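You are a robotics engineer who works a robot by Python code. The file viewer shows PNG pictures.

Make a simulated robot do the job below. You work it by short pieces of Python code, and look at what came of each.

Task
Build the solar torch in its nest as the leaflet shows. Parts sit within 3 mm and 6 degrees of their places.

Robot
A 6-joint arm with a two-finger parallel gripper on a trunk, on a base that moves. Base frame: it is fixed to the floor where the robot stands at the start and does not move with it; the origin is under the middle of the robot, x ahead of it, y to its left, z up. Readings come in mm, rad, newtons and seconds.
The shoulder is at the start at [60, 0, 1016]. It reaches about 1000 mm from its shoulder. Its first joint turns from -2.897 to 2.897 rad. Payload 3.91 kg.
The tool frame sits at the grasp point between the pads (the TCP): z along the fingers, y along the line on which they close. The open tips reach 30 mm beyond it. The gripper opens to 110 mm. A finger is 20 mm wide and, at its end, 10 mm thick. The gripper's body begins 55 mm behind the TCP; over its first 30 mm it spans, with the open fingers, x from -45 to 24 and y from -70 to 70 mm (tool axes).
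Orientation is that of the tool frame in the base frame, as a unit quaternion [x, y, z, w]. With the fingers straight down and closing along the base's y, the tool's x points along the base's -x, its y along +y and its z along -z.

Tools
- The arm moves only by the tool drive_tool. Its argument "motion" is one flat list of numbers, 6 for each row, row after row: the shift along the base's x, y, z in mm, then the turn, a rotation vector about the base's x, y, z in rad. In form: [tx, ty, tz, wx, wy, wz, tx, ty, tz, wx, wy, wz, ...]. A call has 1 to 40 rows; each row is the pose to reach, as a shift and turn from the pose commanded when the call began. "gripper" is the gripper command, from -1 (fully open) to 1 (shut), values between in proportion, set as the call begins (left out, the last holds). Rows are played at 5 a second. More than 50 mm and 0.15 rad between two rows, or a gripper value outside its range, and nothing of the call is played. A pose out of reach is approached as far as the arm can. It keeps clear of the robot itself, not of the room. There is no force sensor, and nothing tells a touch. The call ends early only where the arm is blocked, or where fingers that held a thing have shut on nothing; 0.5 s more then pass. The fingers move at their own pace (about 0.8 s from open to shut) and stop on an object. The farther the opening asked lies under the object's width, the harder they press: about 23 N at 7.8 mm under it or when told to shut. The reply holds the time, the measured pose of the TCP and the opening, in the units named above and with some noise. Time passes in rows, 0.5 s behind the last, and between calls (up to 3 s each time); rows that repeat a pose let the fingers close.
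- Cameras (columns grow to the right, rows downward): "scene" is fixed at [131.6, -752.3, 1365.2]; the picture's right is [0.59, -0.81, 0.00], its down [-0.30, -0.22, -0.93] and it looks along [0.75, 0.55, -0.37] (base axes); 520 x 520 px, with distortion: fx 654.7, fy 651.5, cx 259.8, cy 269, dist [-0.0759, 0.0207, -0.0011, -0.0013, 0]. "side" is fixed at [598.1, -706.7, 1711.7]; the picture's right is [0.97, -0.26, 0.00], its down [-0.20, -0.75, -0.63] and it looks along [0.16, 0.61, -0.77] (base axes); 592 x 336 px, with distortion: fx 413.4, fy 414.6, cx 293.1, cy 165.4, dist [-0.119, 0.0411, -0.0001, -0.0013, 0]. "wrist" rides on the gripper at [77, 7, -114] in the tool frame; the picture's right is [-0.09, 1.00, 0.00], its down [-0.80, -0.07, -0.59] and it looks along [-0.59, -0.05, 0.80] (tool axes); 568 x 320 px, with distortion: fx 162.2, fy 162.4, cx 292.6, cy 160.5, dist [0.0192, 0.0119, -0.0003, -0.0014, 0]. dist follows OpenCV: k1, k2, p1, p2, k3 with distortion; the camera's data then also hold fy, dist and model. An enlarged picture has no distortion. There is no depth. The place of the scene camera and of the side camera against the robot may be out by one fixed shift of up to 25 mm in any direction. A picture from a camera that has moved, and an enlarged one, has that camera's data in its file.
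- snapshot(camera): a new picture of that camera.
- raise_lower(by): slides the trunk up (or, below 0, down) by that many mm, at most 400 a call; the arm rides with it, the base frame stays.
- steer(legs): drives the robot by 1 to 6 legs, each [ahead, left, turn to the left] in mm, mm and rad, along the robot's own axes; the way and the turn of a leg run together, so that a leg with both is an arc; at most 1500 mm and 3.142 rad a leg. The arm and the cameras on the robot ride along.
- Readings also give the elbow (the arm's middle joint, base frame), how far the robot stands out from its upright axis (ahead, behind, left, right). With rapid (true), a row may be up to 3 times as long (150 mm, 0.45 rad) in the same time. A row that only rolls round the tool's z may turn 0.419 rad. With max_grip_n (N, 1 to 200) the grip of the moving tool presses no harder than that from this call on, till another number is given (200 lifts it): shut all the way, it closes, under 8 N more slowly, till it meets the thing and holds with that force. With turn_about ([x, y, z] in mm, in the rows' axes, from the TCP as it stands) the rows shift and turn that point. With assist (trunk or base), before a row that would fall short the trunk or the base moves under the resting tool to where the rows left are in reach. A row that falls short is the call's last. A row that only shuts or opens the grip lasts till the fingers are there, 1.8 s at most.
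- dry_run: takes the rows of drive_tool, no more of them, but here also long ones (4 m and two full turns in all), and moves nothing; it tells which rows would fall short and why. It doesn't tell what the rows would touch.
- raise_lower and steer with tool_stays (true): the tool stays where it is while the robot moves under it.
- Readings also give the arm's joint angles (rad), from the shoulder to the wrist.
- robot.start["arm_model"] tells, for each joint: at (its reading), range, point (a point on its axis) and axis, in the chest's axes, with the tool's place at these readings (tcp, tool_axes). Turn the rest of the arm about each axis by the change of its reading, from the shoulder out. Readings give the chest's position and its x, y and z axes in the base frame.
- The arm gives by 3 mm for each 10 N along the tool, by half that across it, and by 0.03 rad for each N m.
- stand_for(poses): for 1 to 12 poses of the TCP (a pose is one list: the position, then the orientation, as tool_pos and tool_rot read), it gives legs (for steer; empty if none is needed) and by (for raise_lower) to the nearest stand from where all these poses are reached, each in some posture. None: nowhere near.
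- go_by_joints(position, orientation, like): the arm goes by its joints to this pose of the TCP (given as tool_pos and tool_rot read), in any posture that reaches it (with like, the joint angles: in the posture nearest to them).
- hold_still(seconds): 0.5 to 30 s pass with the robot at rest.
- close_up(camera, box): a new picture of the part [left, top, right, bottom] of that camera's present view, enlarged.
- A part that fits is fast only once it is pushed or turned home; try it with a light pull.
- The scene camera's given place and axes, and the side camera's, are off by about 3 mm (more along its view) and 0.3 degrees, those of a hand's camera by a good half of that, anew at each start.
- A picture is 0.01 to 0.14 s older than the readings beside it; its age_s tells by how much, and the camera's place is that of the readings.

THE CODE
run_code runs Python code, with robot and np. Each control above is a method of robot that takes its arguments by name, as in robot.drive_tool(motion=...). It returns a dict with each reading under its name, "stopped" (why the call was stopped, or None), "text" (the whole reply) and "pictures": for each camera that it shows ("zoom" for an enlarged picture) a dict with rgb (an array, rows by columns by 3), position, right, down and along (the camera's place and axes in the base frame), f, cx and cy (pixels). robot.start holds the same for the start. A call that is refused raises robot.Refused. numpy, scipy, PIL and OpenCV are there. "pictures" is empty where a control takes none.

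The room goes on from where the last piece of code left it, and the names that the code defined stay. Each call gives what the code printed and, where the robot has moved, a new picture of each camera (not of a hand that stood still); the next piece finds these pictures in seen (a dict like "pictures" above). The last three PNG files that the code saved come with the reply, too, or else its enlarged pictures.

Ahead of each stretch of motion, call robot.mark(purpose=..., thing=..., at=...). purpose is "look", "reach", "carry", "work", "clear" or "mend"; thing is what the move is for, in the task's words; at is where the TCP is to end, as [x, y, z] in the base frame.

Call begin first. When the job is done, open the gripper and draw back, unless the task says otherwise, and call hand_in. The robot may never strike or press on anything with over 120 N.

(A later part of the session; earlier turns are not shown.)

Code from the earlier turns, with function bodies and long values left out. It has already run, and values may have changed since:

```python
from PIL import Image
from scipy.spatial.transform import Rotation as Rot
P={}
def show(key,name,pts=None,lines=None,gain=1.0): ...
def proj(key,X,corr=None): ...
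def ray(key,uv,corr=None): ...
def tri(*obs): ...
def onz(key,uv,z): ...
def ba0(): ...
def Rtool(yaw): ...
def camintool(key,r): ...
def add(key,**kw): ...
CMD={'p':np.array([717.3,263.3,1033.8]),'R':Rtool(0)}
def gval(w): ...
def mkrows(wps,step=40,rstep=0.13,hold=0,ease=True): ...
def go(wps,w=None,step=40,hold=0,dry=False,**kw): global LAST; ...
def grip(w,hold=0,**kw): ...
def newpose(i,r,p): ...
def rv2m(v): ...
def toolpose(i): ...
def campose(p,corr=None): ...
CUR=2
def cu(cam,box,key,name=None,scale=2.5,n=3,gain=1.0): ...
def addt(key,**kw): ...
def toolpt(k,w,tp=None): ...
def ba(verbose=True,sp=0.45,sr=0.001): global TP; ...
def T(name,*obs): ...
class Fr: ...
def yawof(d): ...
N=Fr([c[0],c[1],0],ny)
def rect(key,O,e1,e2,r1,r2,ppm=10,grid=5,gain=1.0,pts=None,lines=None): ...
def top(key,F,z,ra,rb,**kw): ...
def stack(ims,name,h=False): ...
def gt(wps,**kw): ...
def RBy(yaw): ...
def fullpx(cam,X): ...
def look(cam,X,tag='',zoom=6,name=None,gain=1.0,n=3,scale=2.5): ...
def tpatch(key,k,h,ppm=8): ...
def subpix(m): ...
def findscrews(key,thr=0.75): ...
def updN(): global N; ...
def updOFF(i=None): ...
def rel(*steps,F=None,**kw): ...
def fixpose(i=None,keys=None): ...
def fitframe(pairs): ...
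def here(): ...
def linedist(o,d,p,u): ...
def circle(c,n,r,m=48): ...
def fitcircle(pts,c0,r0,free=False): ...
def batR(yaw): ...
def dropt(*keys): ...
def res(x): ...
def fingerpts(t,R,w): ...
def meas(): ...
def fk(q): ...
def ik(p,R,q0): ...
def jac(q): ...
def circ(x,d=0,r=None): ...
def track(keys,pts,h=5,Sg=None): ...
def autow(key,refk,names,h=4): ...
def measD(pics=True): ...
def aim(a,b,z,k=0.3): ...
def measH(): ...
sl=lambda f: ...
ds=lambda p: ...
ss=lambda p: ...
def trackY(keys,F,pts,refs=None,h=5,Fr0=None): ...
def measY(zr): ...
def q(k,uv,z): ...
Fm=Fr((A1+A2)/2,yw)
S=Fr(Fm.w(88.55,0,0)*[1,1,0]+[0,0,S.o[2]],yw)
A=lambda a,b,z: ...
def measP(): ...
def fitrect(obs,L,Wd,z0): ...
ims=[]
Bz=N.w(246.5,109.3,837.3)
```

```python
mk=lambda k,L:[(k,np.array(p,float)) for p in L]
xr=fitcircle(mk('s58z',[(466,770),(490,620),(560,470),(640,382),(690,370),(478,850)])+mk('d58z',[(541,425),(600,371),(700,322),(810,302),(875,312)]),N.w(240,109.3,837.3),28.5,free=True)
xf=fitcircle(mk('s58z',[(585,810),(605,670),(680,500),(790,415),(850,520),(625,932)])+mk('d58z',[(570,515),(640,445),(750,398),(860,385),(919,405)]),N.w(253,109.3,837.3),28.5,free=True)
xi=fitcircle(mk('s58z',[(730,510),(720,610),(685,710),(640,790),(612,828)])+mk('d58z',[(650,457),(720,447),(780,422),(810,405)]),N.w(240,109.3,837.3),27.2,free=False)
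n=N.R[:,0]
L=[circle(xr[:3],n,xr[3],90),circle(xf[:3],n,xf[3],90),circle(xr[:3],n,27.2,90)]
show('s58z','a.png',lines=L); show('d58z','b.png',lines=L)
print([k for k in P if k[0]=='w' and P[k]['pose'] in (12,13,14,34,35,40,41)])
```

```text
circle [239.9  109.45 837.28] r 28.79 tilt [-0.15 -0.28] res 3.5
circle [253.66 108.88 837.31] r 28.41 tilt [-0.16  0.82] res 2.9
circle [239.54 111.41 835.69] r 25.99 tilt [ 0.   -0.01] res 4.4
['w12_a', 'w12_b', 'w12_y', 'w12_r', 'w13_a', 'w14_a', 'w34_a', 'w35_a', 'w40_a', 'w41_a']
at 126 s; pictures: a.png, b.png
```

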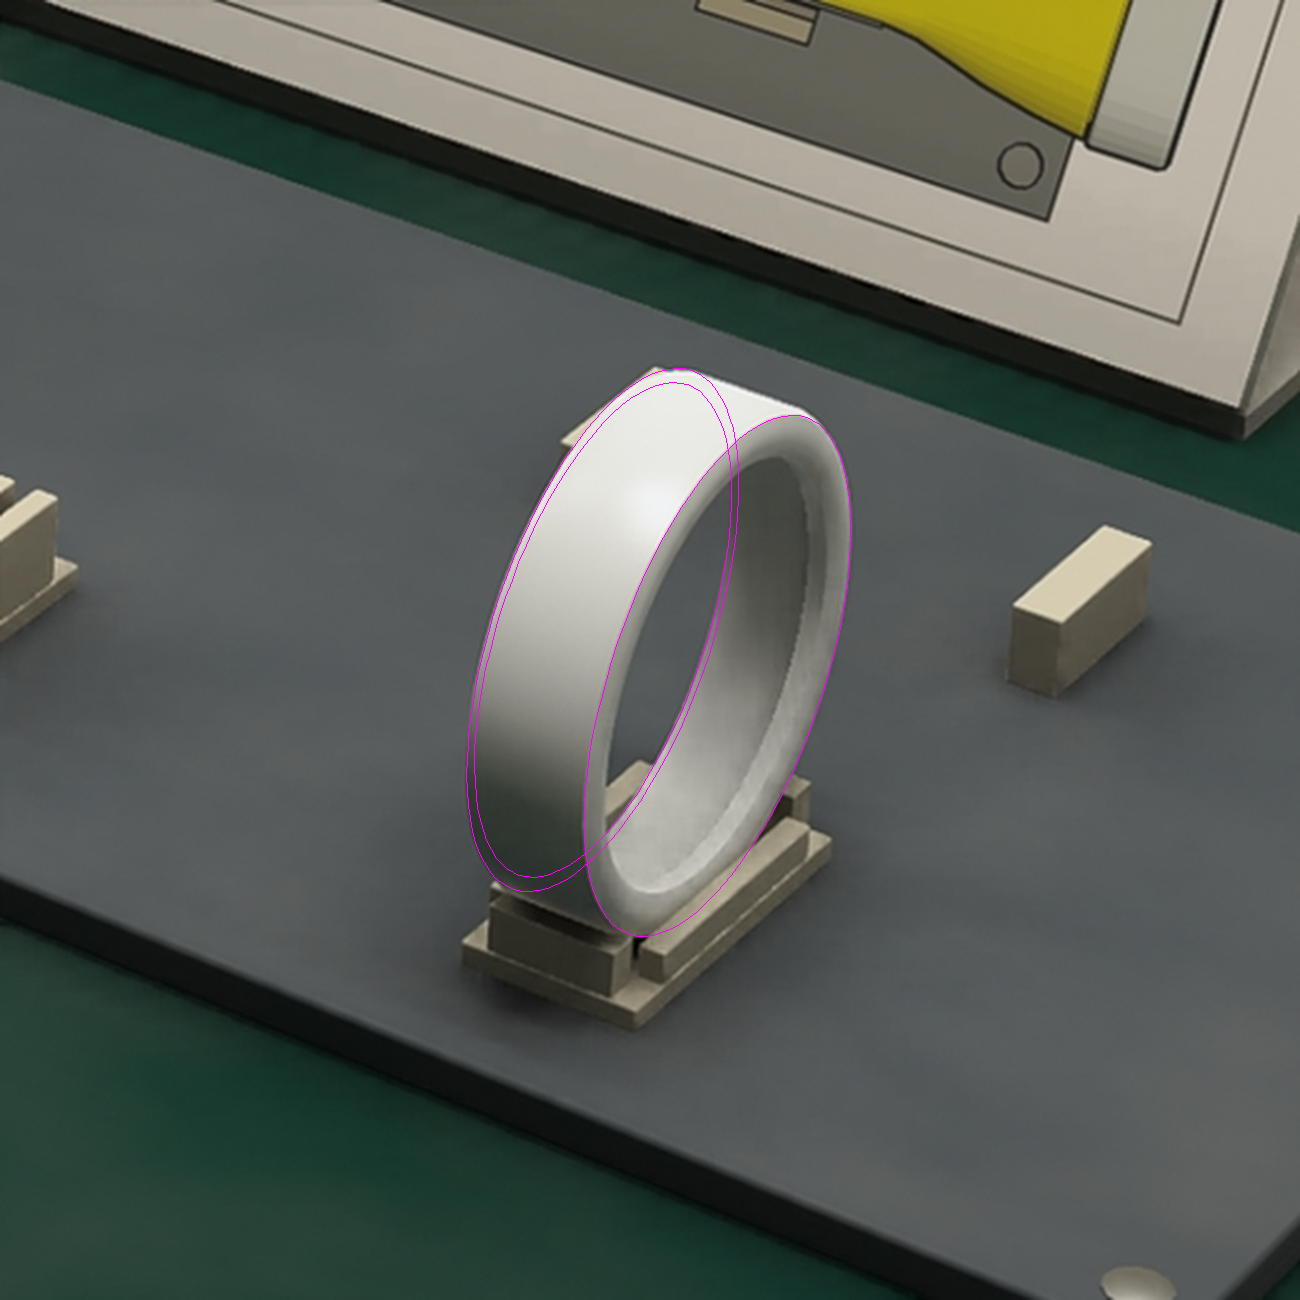

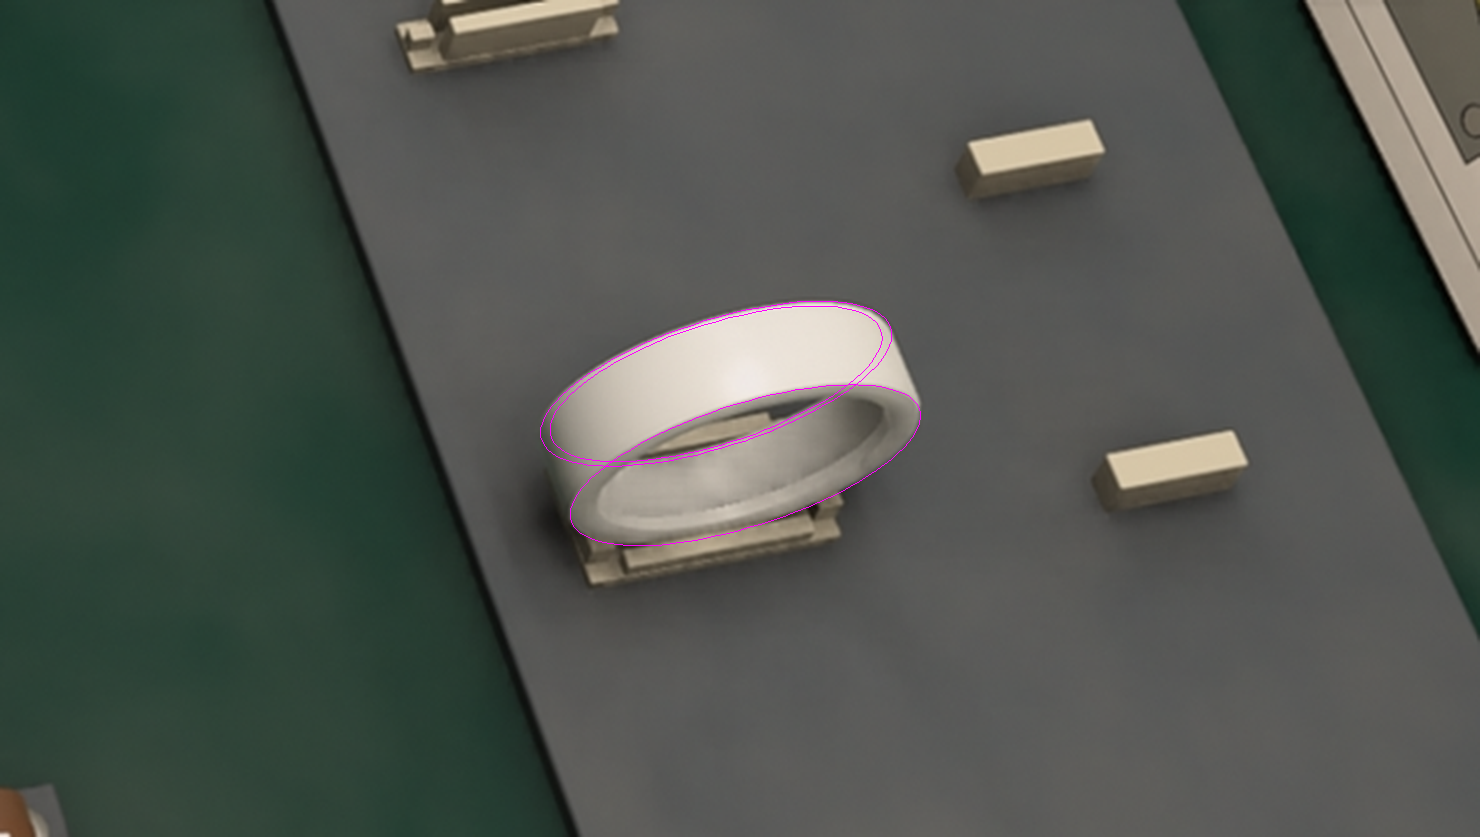

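```python
robot.mark(purpose='clear',thing='solar panel',at=(CMD['p']+[0,0,18]).tolist())
r=rel((0,0,18,9),F=Fm)
measP()
```

```text
stopped None cmd [ 877.61 -165.75  906.48] pos [876.6, -168.7, 909.2] dR [-0.0028, 0.0001, -0.002] open 0.1 t 127.1
pose 59 [ 877.43 -167.99  907.86] [ 876.6 -168.7  909.2] aim [ 877.31 -167.45  907.68]
s59h [('gp2', -0.85, -0.28, 0.95), ('gp1', -0.83, -0.34, 0.94), ('gm1', -0.85, -0.37, 0.96), ('gm2', -0.87, -0.36, 0.96), ('dot', -0.77, -0.36, 0.99)]
d59h [('gp2', -0.74, 0.42, 0.96), ('gp1', -0.75, 0.19, 0.94), ('gm1', -1.16, 0.28, 0.9), ('gm2', -0.76, 0.29, 0.98), ('dot', -0.83, 0.46, 0.98)]
fix 59 10 0 rms 0.88 [ 0.52 -0.41  0.5 ] [ 0.03 -0.37  0.08] TCP in N [  9.54   1.32 908.77]
TCP in Fm - GP [ 0.6   1.01 15.18] [-2.25 -0.2  -1.55] off [2.85 0.27 2.28]
at 127 s; pictures: scene, wrist, side, a.png, b.png, c.png
```

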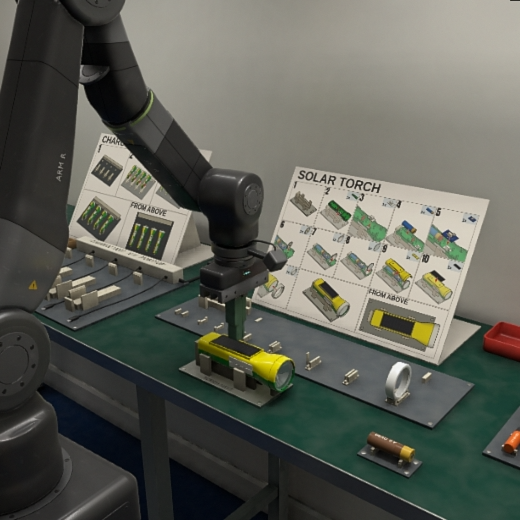

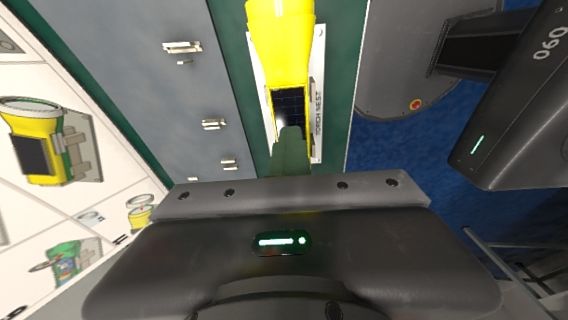

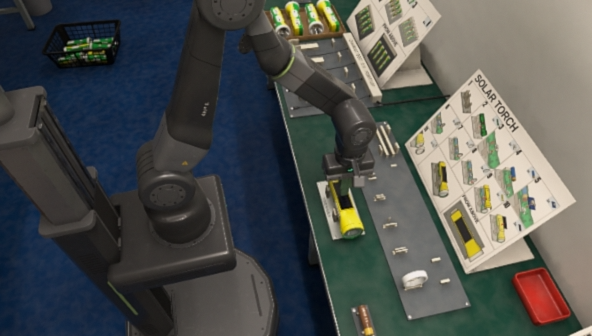

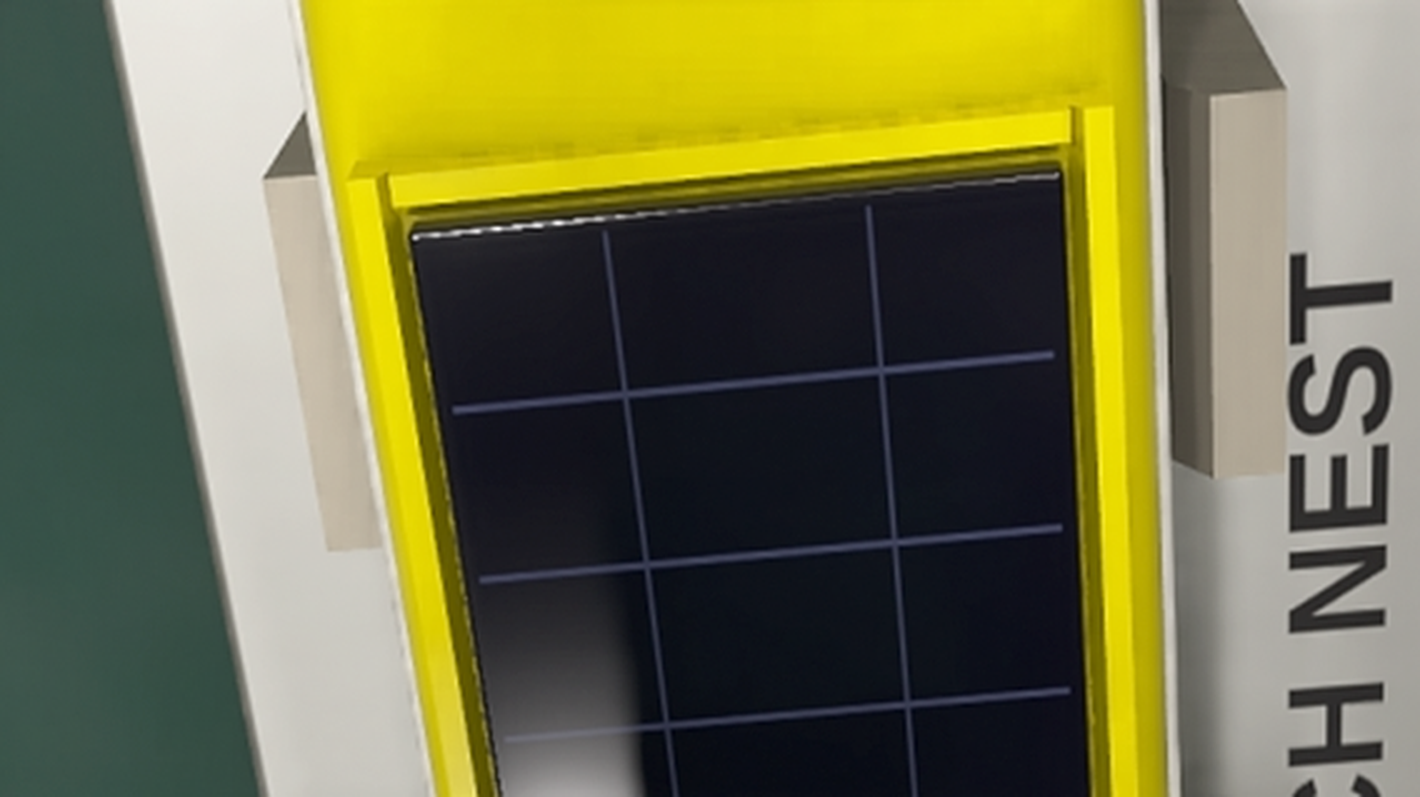

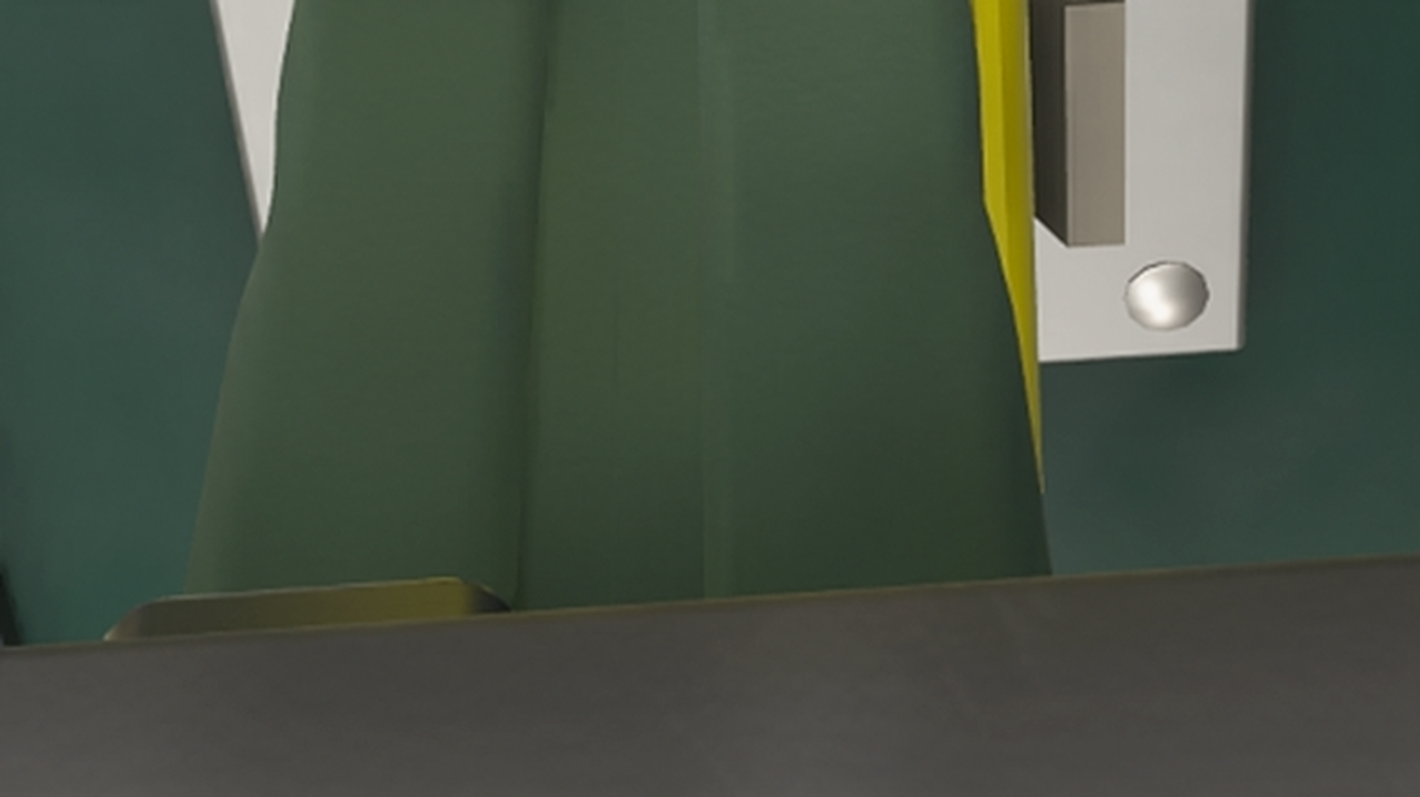

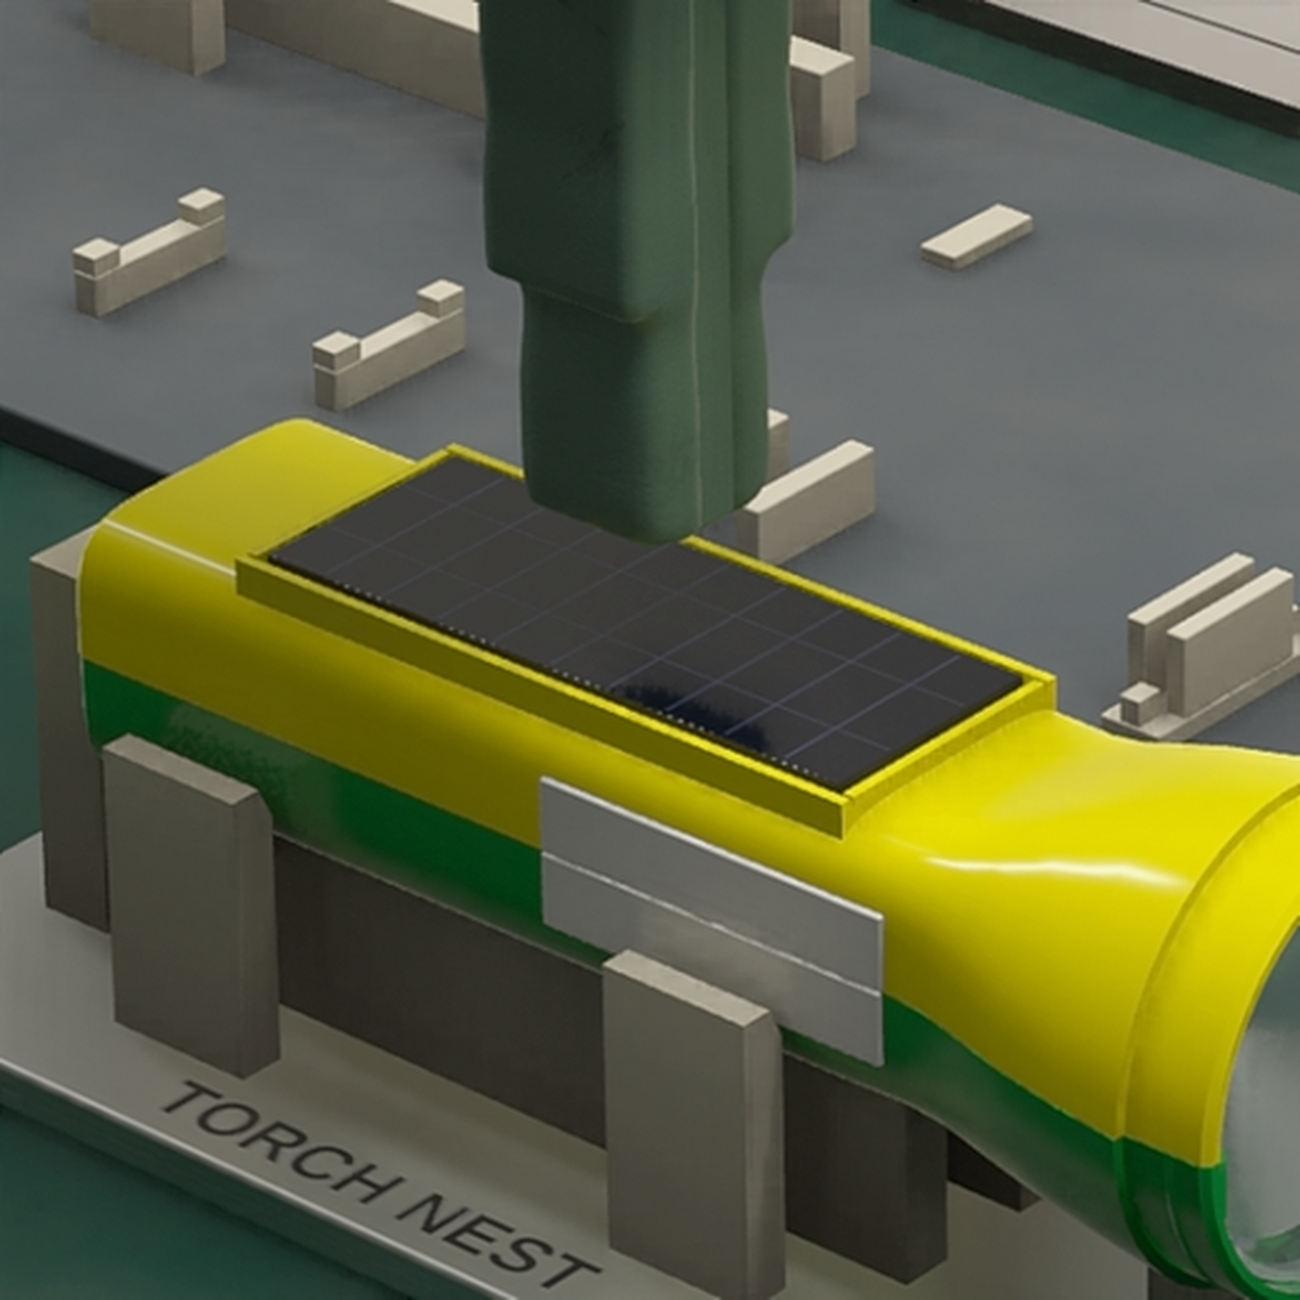

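```python
Bf=Fr(N.w(239.9,109.2,837.3),N.yaw)
gp=Bf.w(12.2,0,10)
robot.mark(purpose='reach',thing='white bezel',at=gp.tolist())
p0=CMD['p'].copy(); Rg=RBy(Bf.yaw); tg=gp-N.R@np.array([1.9,0.0,1.8])
wps=[(p0+[0,0,8]+N.R@[28,14,0],None,20),(tg+[0,0,66]+N.R@[-45,-16,0],Rg,42),(tg+[0,0,46]+N.R@[-4,0,0],Rg,26),(tg+[0,0,20],Rg,18),(tg,Rg,10)]
go(wps,dry=True)
r=go(wps,w=76,max_grip_n=200)
meas()
cu('wrist',[215,95,375,185],'w%d_a'%CUR,'a.png',gain=1.0)
look('scene',Bf.w(7,0,5),'z',name='b.png'); look('side',Bf.w(7,0,5),'z')
look('scene',S.w(-15,0,0),'y',name='c.png',gain=1.2); look('side',S.w(-25,0,0),'y')
t,R=toolpose(CUR); print('TCP in Bf',Bf.l(t),(Rot.from_matrix(R)*Rg.inv()).as_rotvec()*1000,N.R.T@(t-CMD['p']))
```

```text
13 every row is in reach
stopped None cmd [ 969.79 -415.75  845.5 ] pos [970.0, -417.3, 846.6] dR [-0.0015, -0.0014, -0.0003] open 76.7 t 130.7
pose 60 [ 970.11 -417.67  847.02] [ 970.  -417.3  846.6] aim [ 969.49 -417.45  846.7 ]
s60h [('gp2', -0.72, 0.13, 0.94), ('gp1', -0.77, 0.13, 0.95), ('gm1', -1.02, 0.21, 0.94), ('gm2', -1.12, 0.28, 0.93), ('dot', -0.75, 0.05, 0.98)]
d60h [('gp2', 0.41, -0.49, 0.96), ('gp1', 0.5, -0.52, 0.98), ('gm2', 0.72, -0.58, 0.96), ('dot', 0.41, -0.29, 0.94)]
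fix 60 9 0 rms 1.47 [-0.52 -0.43  0.6 ] [-0.14  0.25 -0.6 ] TCP in N [252.44 109.11 847.49]
TCP in Bf [12.54 -0.09 10.19] [-2.14 -0.93 -0.25] [ 2.24 -0.09  1.99]
at 131 s; pictures: scene, wrist, side, a.png, b.png, c.png
```

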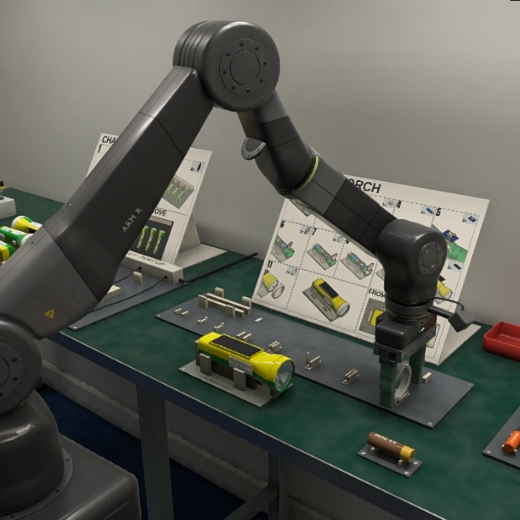

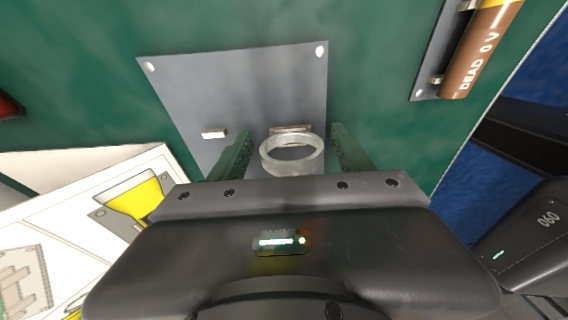

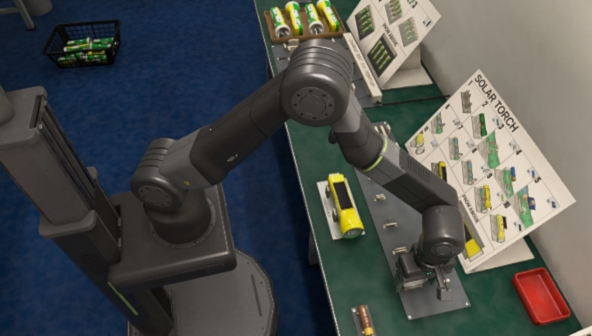

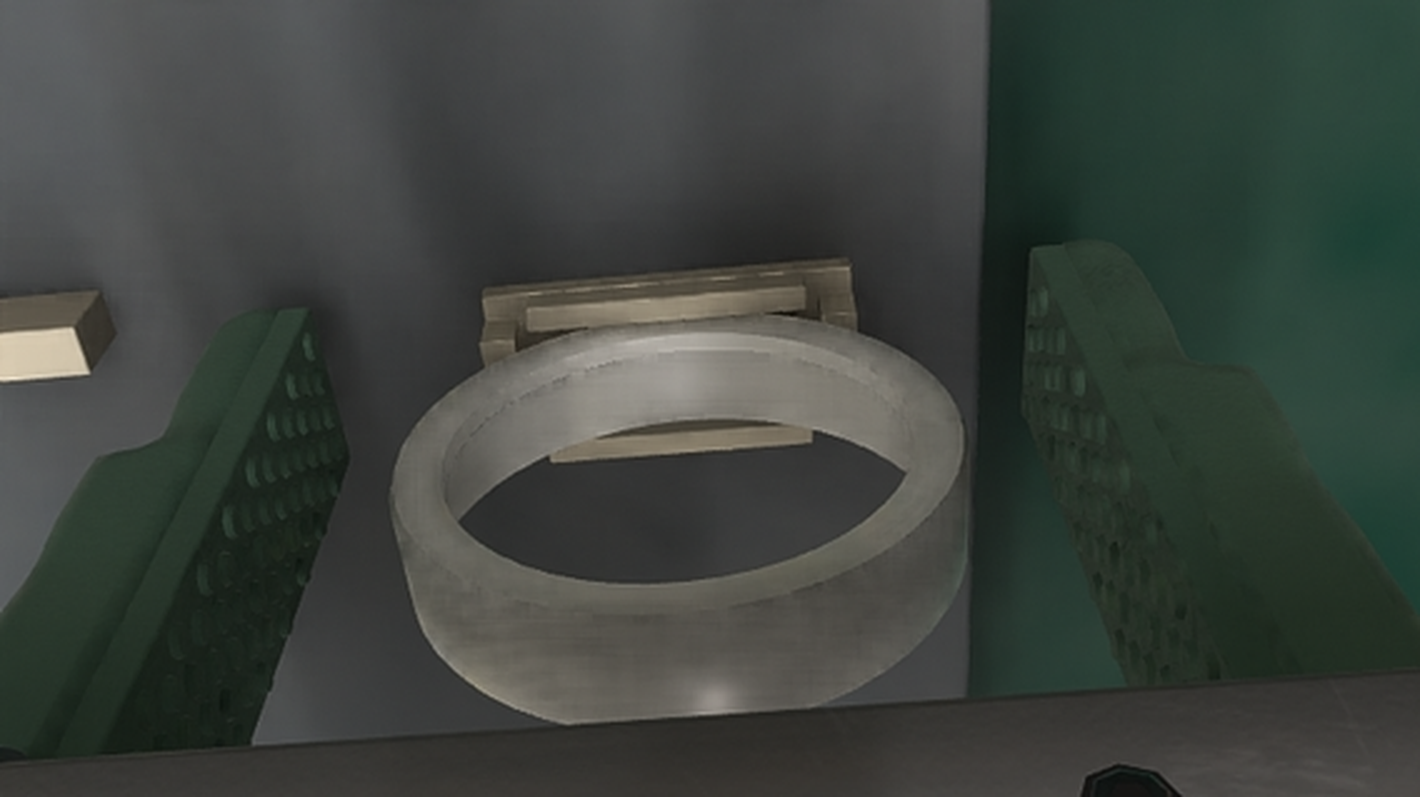

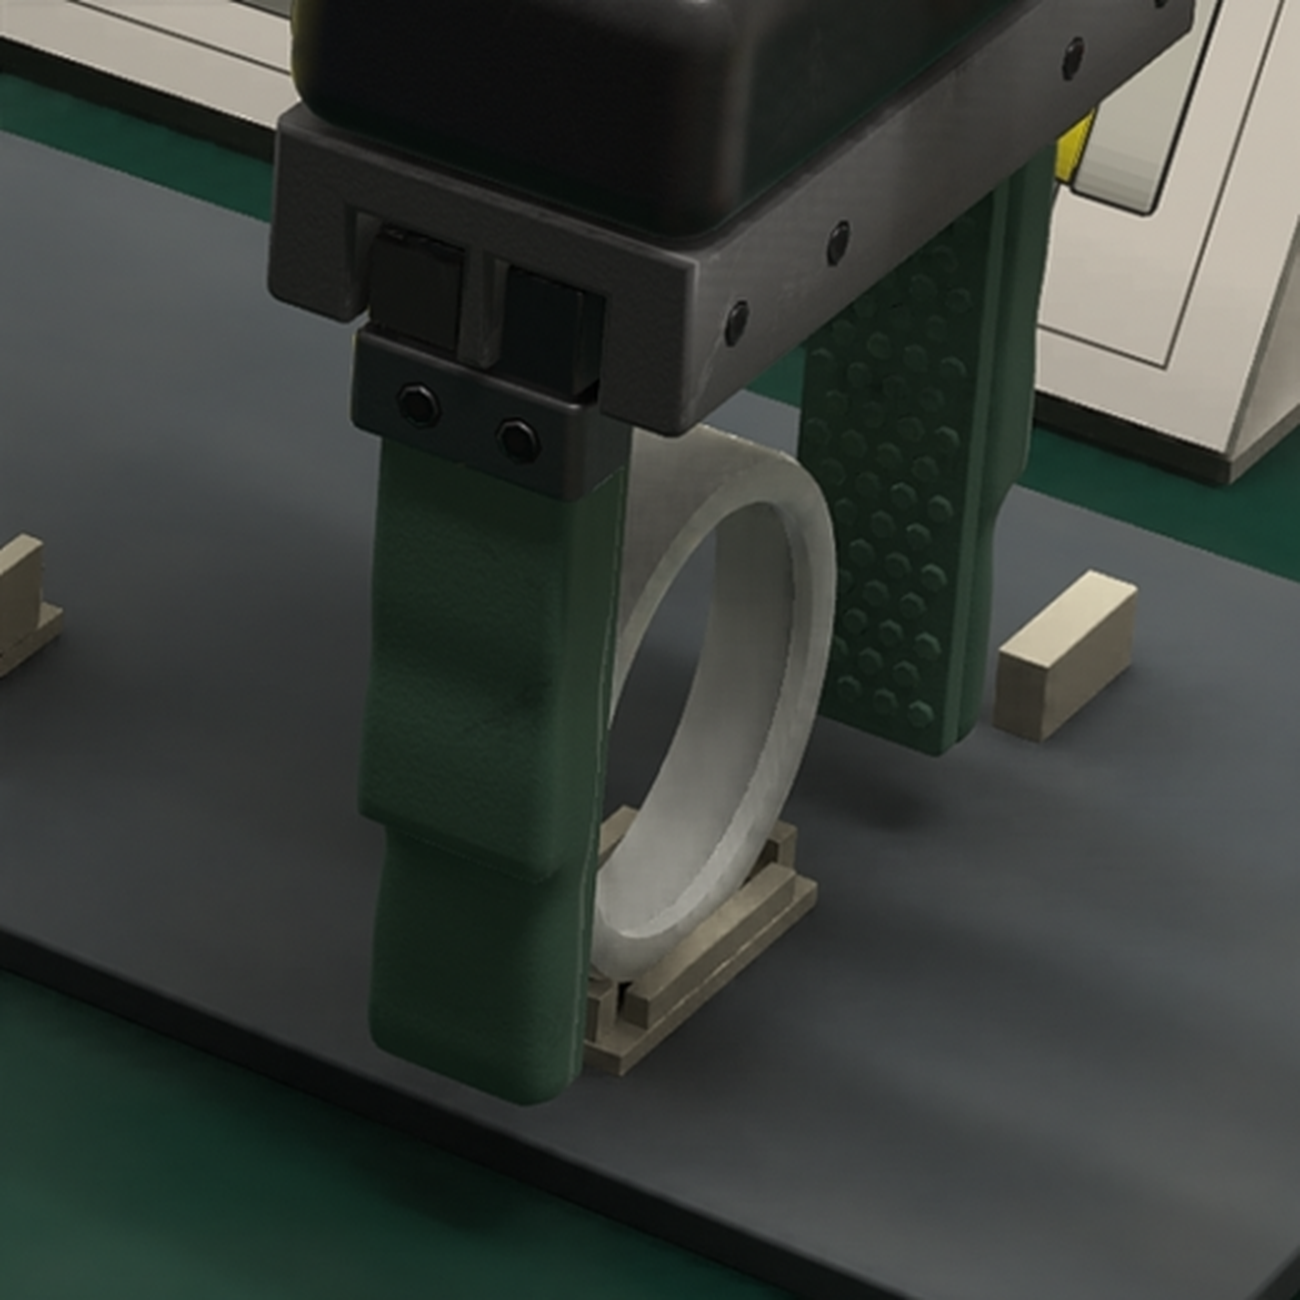

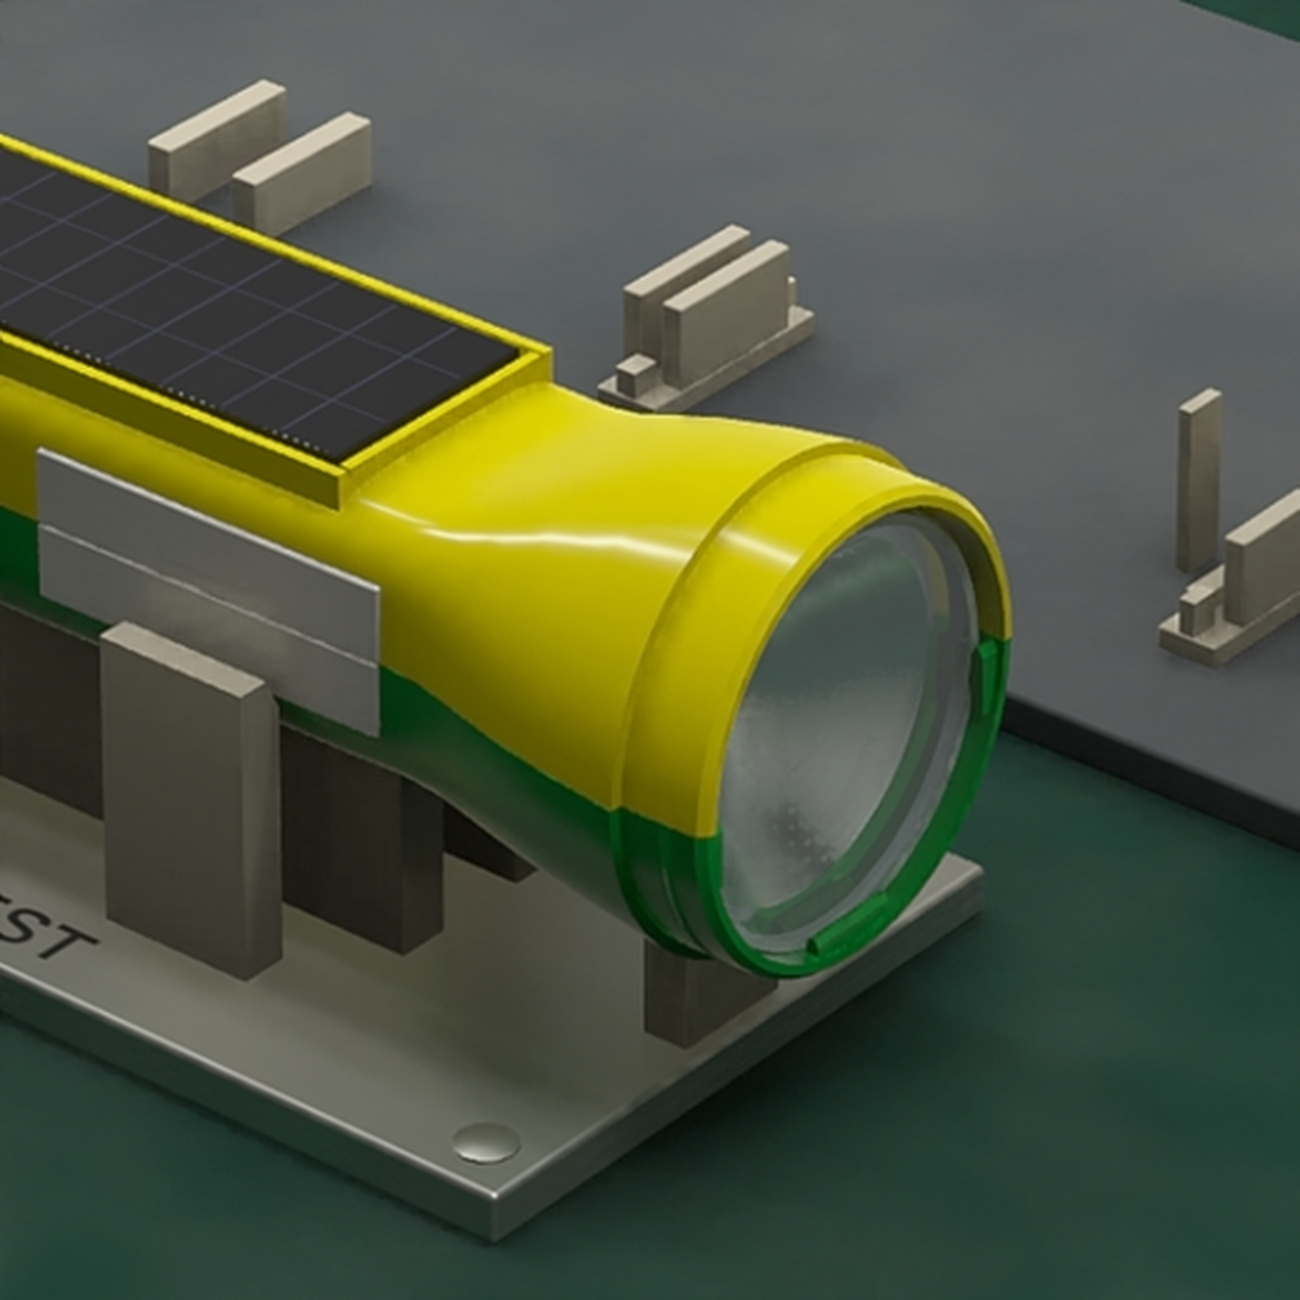

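```python
r=grip(0)
meas()
cu('wrist',[240,115,350,177],'w%d_a'%CUR,'a.png',gain=1.2)
look('scene',Bf.w(7,0,5),'z',name='b.png'); look('side',Bf.w(7,0,5),'z')
t,R=toolpose(CUR); print('TCP in Bf',Bf.l(t),(Rot.from_matrix(R)*Rg.inv()).as_rotvec()*1000,N.R.T@(t-CMD['p']))
show('d60y','c.png')
```

```text
stopped None cmd [ 969.79 -415.75  845.5 ] pos [969.5, -418.3, 846.8] dR [0.0029, 0.0027, -0.0018] open 56.9 t 131.8
pose 61 [ 969.64 -418.32  846.54] [ 969.5 -418.3  846.8] aim [ 969.49 -417.45  846.7 ]
s61h [('gp2', -0.59, -0.69, 0.94), ('gp1', -0.64, -0.68, 0.95), ('gm1', -0.8, -0.64, 0.94), ('gm2', -0.84, -0.61, 0.95), ('dot', -0.56, -0.8, 0.98)]
d61h [('gp2', 0.2, -1.52, 0.96), ('gp1', 0.32, -1.6, 0.98), ('gm2', 0.59, -1.68, 0.97), ('dot', 0.31, -1.36, 0.93)]
fix 61 9 0 rms 1.34 [-0.12 -0.22  1.12] [-0.22  0.14 -0.38] TCP in N [253.   109.07 847.73]
TCP in Bf [13.1  -0.13 10.43] [ 2.32  2.87 -0.44] [ 2.8  -0.13  2.23]
at 132 s; pictures: scene, wrist, side, a.png, b.png, c.png
```

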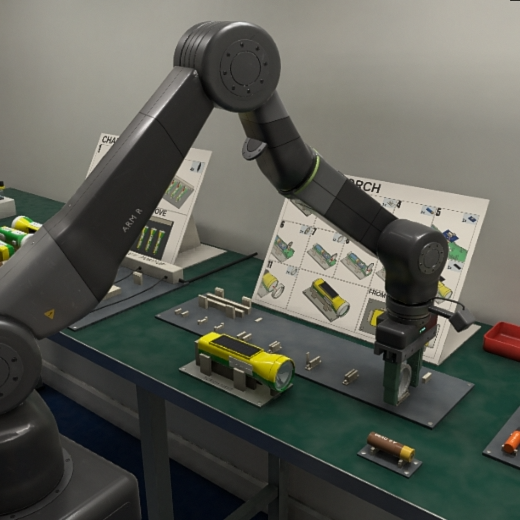

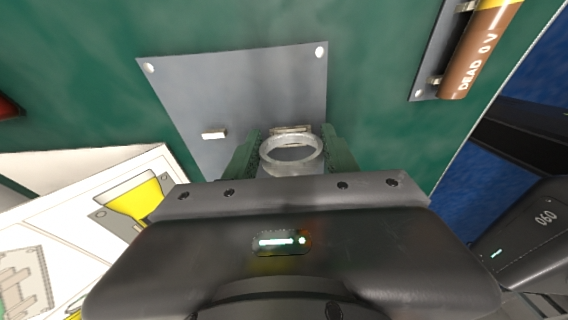

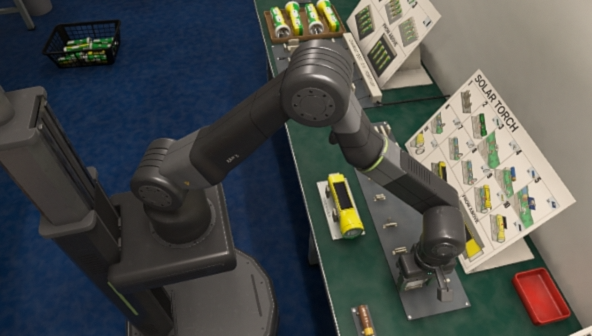

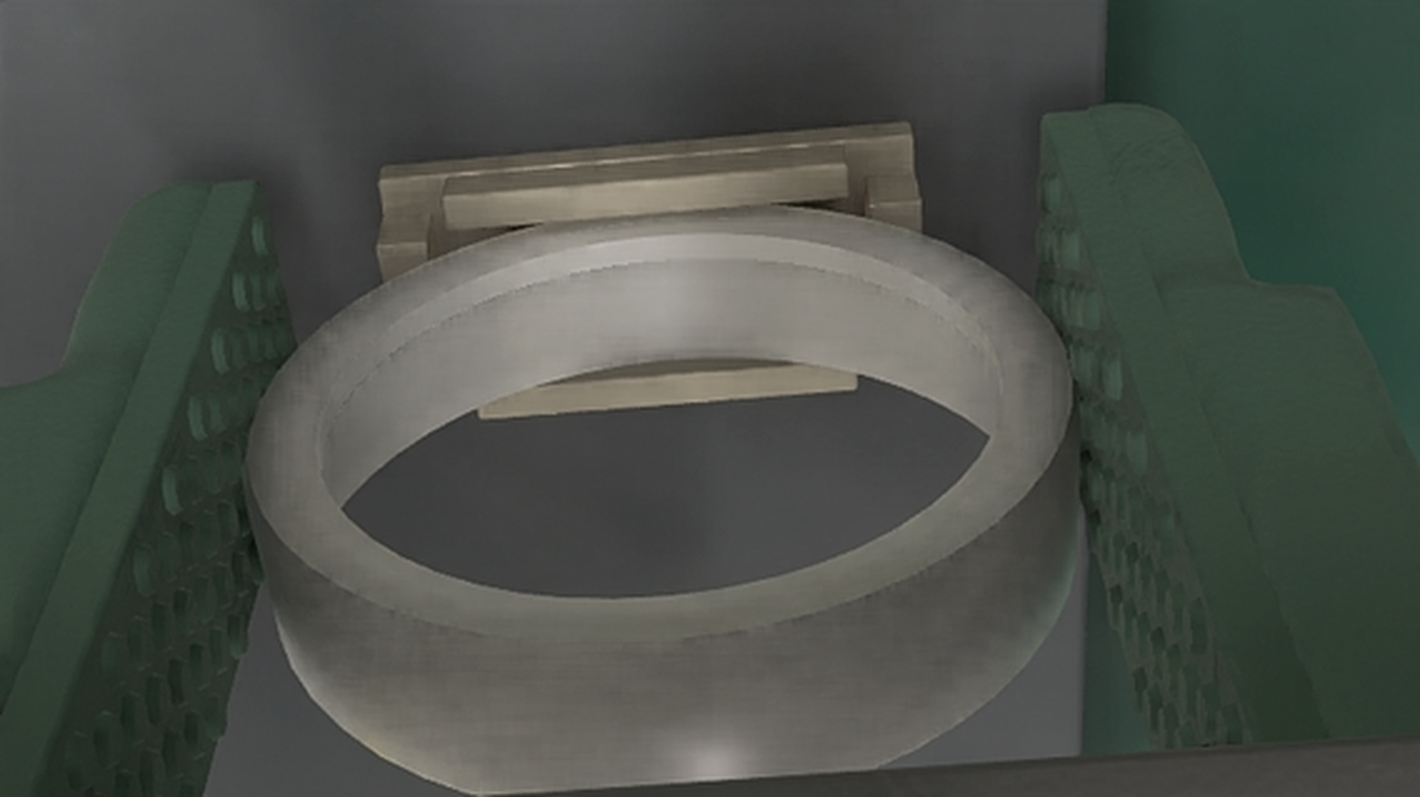

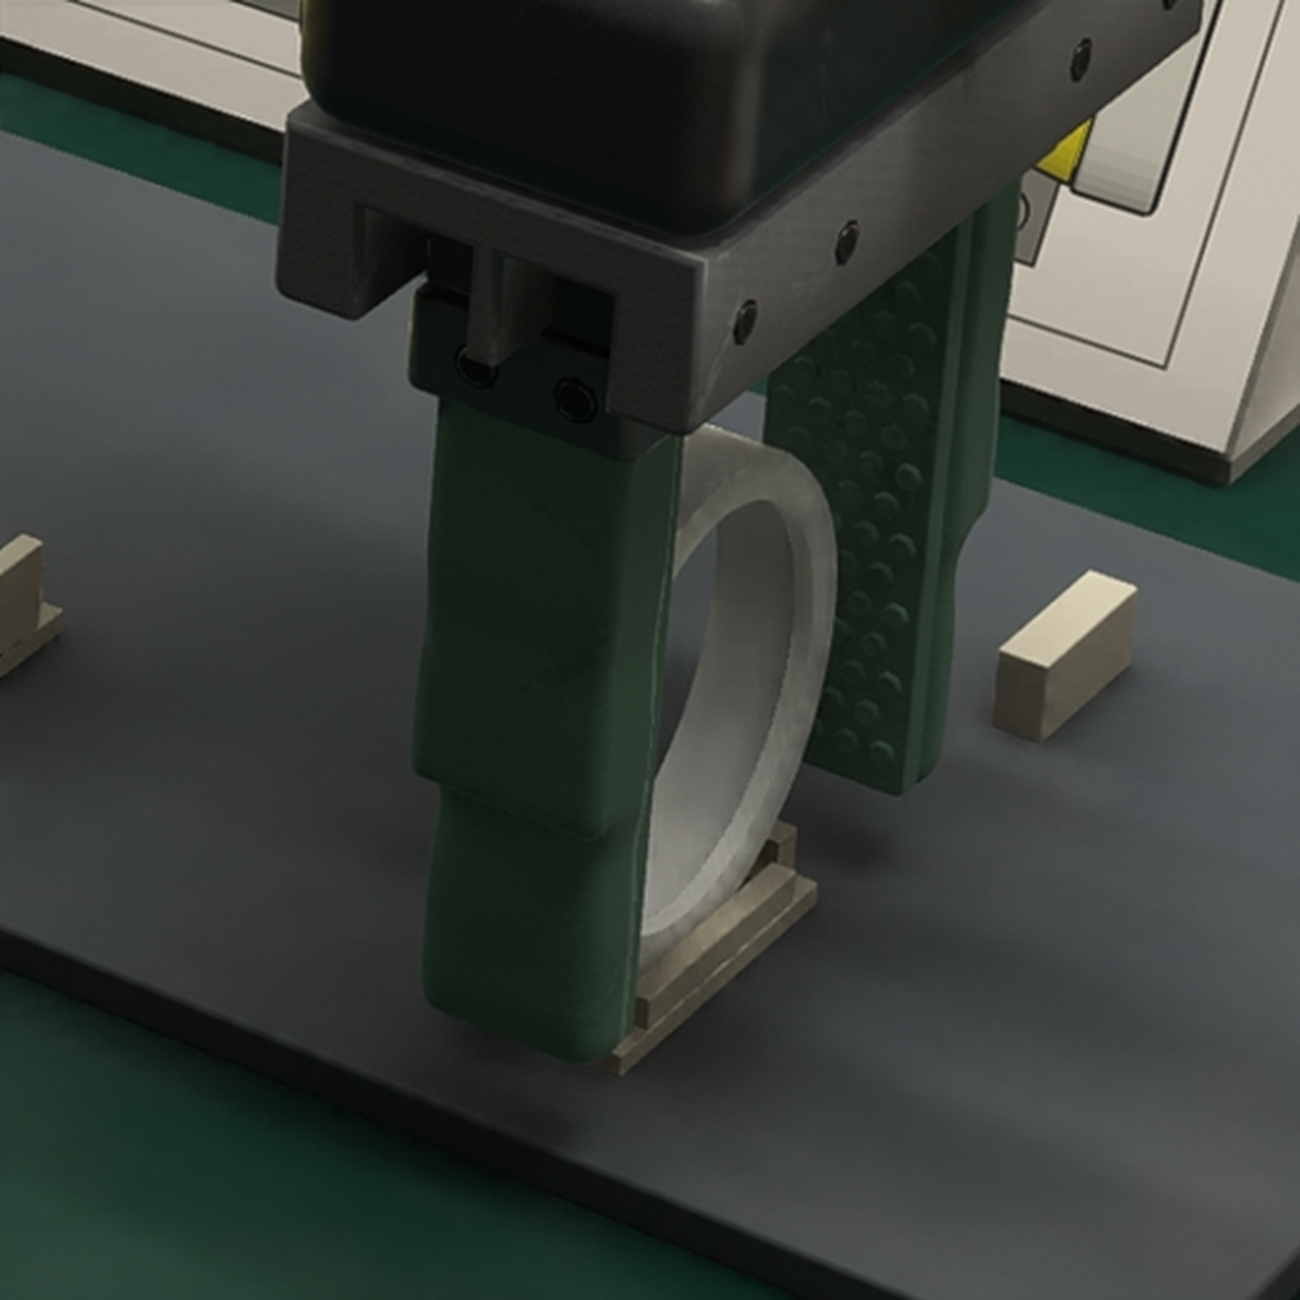

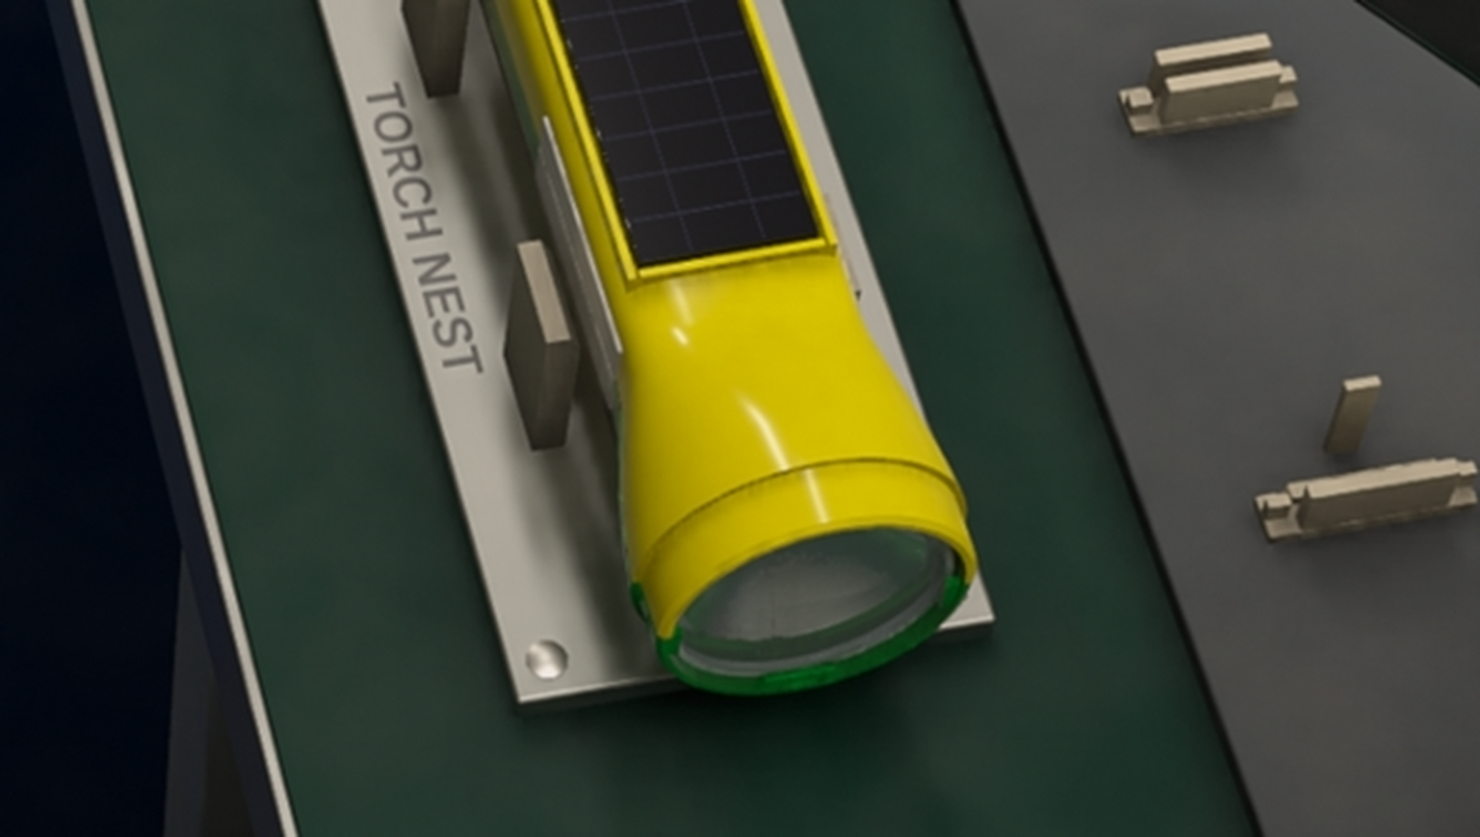

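```python
xc=fitcircle(mk('s60y',[(915,508),(975,535),(1003,610),(840,545),(770,645),(730,750),(719,835),(735,925),(780,964)])+mk('d60y',[(675,630),(720,580),(790,543),(870,527),(935,538),(962,565)]),S.w(11.5,0,0),24.75,free=True); print(S.l(xc[:3]))
xs=fitcircle(mk('s60y',[(835,441),(760,480),(680,585),(630,710),(611,808),(622,890),(690,955)])+mk('d60y',[(639,560),(690,513),(790,469),(880,457),(940,472)]),S.w(0.4,0,0),28.3,free=True); print(S.l(xs[:3]))
for nm,o in {'nf':[('s60y',(340,474)),('d60y',(629,282))],'ff':[('s60y',(553,348)),('d60y',(837,243))]}.items():
    X,e=tri(*[(a,np.array(b,float)) for a,b in o]); print(nm,S.l(X),e)
# bezel in hand: inner lip front edge
xb=fitcircle(mk('w61_a',[(344,510),(450,575),(600,598),(780,575),(920,510),(991,436),(700,234),(520,262),(880,257)])+mk('s61z',[(760,500),(720,525),(680,590)]),Bf.w(14.5,0,0),24,free=True); print(Bf.l(xb[:3]))
xb=fitcircle(mk('w61_a',[(247,470),(330,590),(600,640),(850,600),(1020,505),(1074,380),(930,238),(720,206),(400,273),(290,360)])+mk('s61z',[(780,455),(836,570),(805,760),(750,880)]),Bf.w(13.8,0,0),28.6,free=True); print(Bf.l(xb[:3]))
```

```text
circle [108.4    1.51 844.96] r 24.83 tilt [1.22 0.28] res 3.4
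[12.41  0.47 -0.02]
circle [ 97.09   0.6  845.94] r 28.25 tilt [ 2.58 -1.96] res 1.9
[ 1.1  -0.34  0.96]
nf [-43.27 -17.39  19.22] [0.38, 0.38]
ff [-43.74  18.55  19.01] [0.15, 0.15]
circle [255.33 108.55 841.09] r 23.16 tilt [ 0.4  -0.68] res 8.9
[15.43 -0.65  3.79]
circle [253.67 108.93 838.13] r 28.43 tilt [-0.11 -0.22] res 7.8
[13.77 -0.27  0.83]
at 132 s; pictures: none, as the robot has not moved
```

```python
S=Fr(S.w(0.65,0.5,0),S.yaw); GB=np.array([13.0,0,10.2])
robot.mark(purpose='carry',thing='white bezel',at=S.w(*GB).tolist())
MOB=N.R@np.array([2.2,-0.2,1.8]); A=lambda a,b,z: S.w(GB+np.array([a,b,z]))-MOB
p0=CMD['p'].copy(); Rc=RBy(S.yaw)
wps=[(p0+[0,0,6],None,4),(p0+[0,0,17]+N.R@[-2,-4,0],None,9),(p0+[0,0,22]+N.R@[-24,-42,0],Rc,24),(A(52,8,4),Rc,26),(A(30,0,0),Rc,14),(A(14.2,0,0),Rc,6)]
r=go(wps)
def measB():
    meas(); t,R=toolpose(CUR); print('TCP in S - GB',S.l(t)-GB,(Rot.from_matrix(R)*RBy(S.yaw).inv()).as_rotvec()*1000,'off',N.R.T@(t-CMD['p']))
    cu('wrist',[240,115,350,177],'w%d_a'%CUR,'a.png',gain=1.2)
    look('scene',S.w(-15,0,0),'y',name='b.png',gain=1.2); look('side',S.w(-5,0,0),'y',name='c.png',gain=1.2)
measB()
```

```text
stopped None cmd [ 870.99 -280.51  853.38] pos [871.9, -281.0, 855.9] dR [0.0001, 0.0028, -0.0016] open 56.9 t 134.7
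pose 62 [ 871.61 -282.06  855.23] [ 871.9 -281.   855.9] aim [ 870.69 -282.21  854.58]
s62h [('gp2', -0.51, -0.29, 0.95), ('gp1', -0.51, -0.29, 0.96), ('gm1', -0.53, -0.3, 0.93), ('gm2', -0.57, -0.27, 0.94), ('dot', -0.39, -0.32, 0.98)]
d62h [('gp2', -0.74, -0.36, 0.96), ('gp1', -0.66, -0.41, 0.98), ('gm1', -1.4, -0.88, 0.79), ('gm2', -0.37, -0.59, 0.97), ('dot', -0.6, -0.32, 0.97)]
fix 62 10 0 rms 1.16 [0.93 0.19 0.06] [-0.14 -0.58 -0.  ] TCP in N [122.56   3.56 855.49]
TCP in S - GB [12.95  1.9   0.31] [0.4  2.91 0.19] off [0.93 1.69 2.11]
at 135 s; pictures: scene, wrist, side, a.png, b.png, c.png
```

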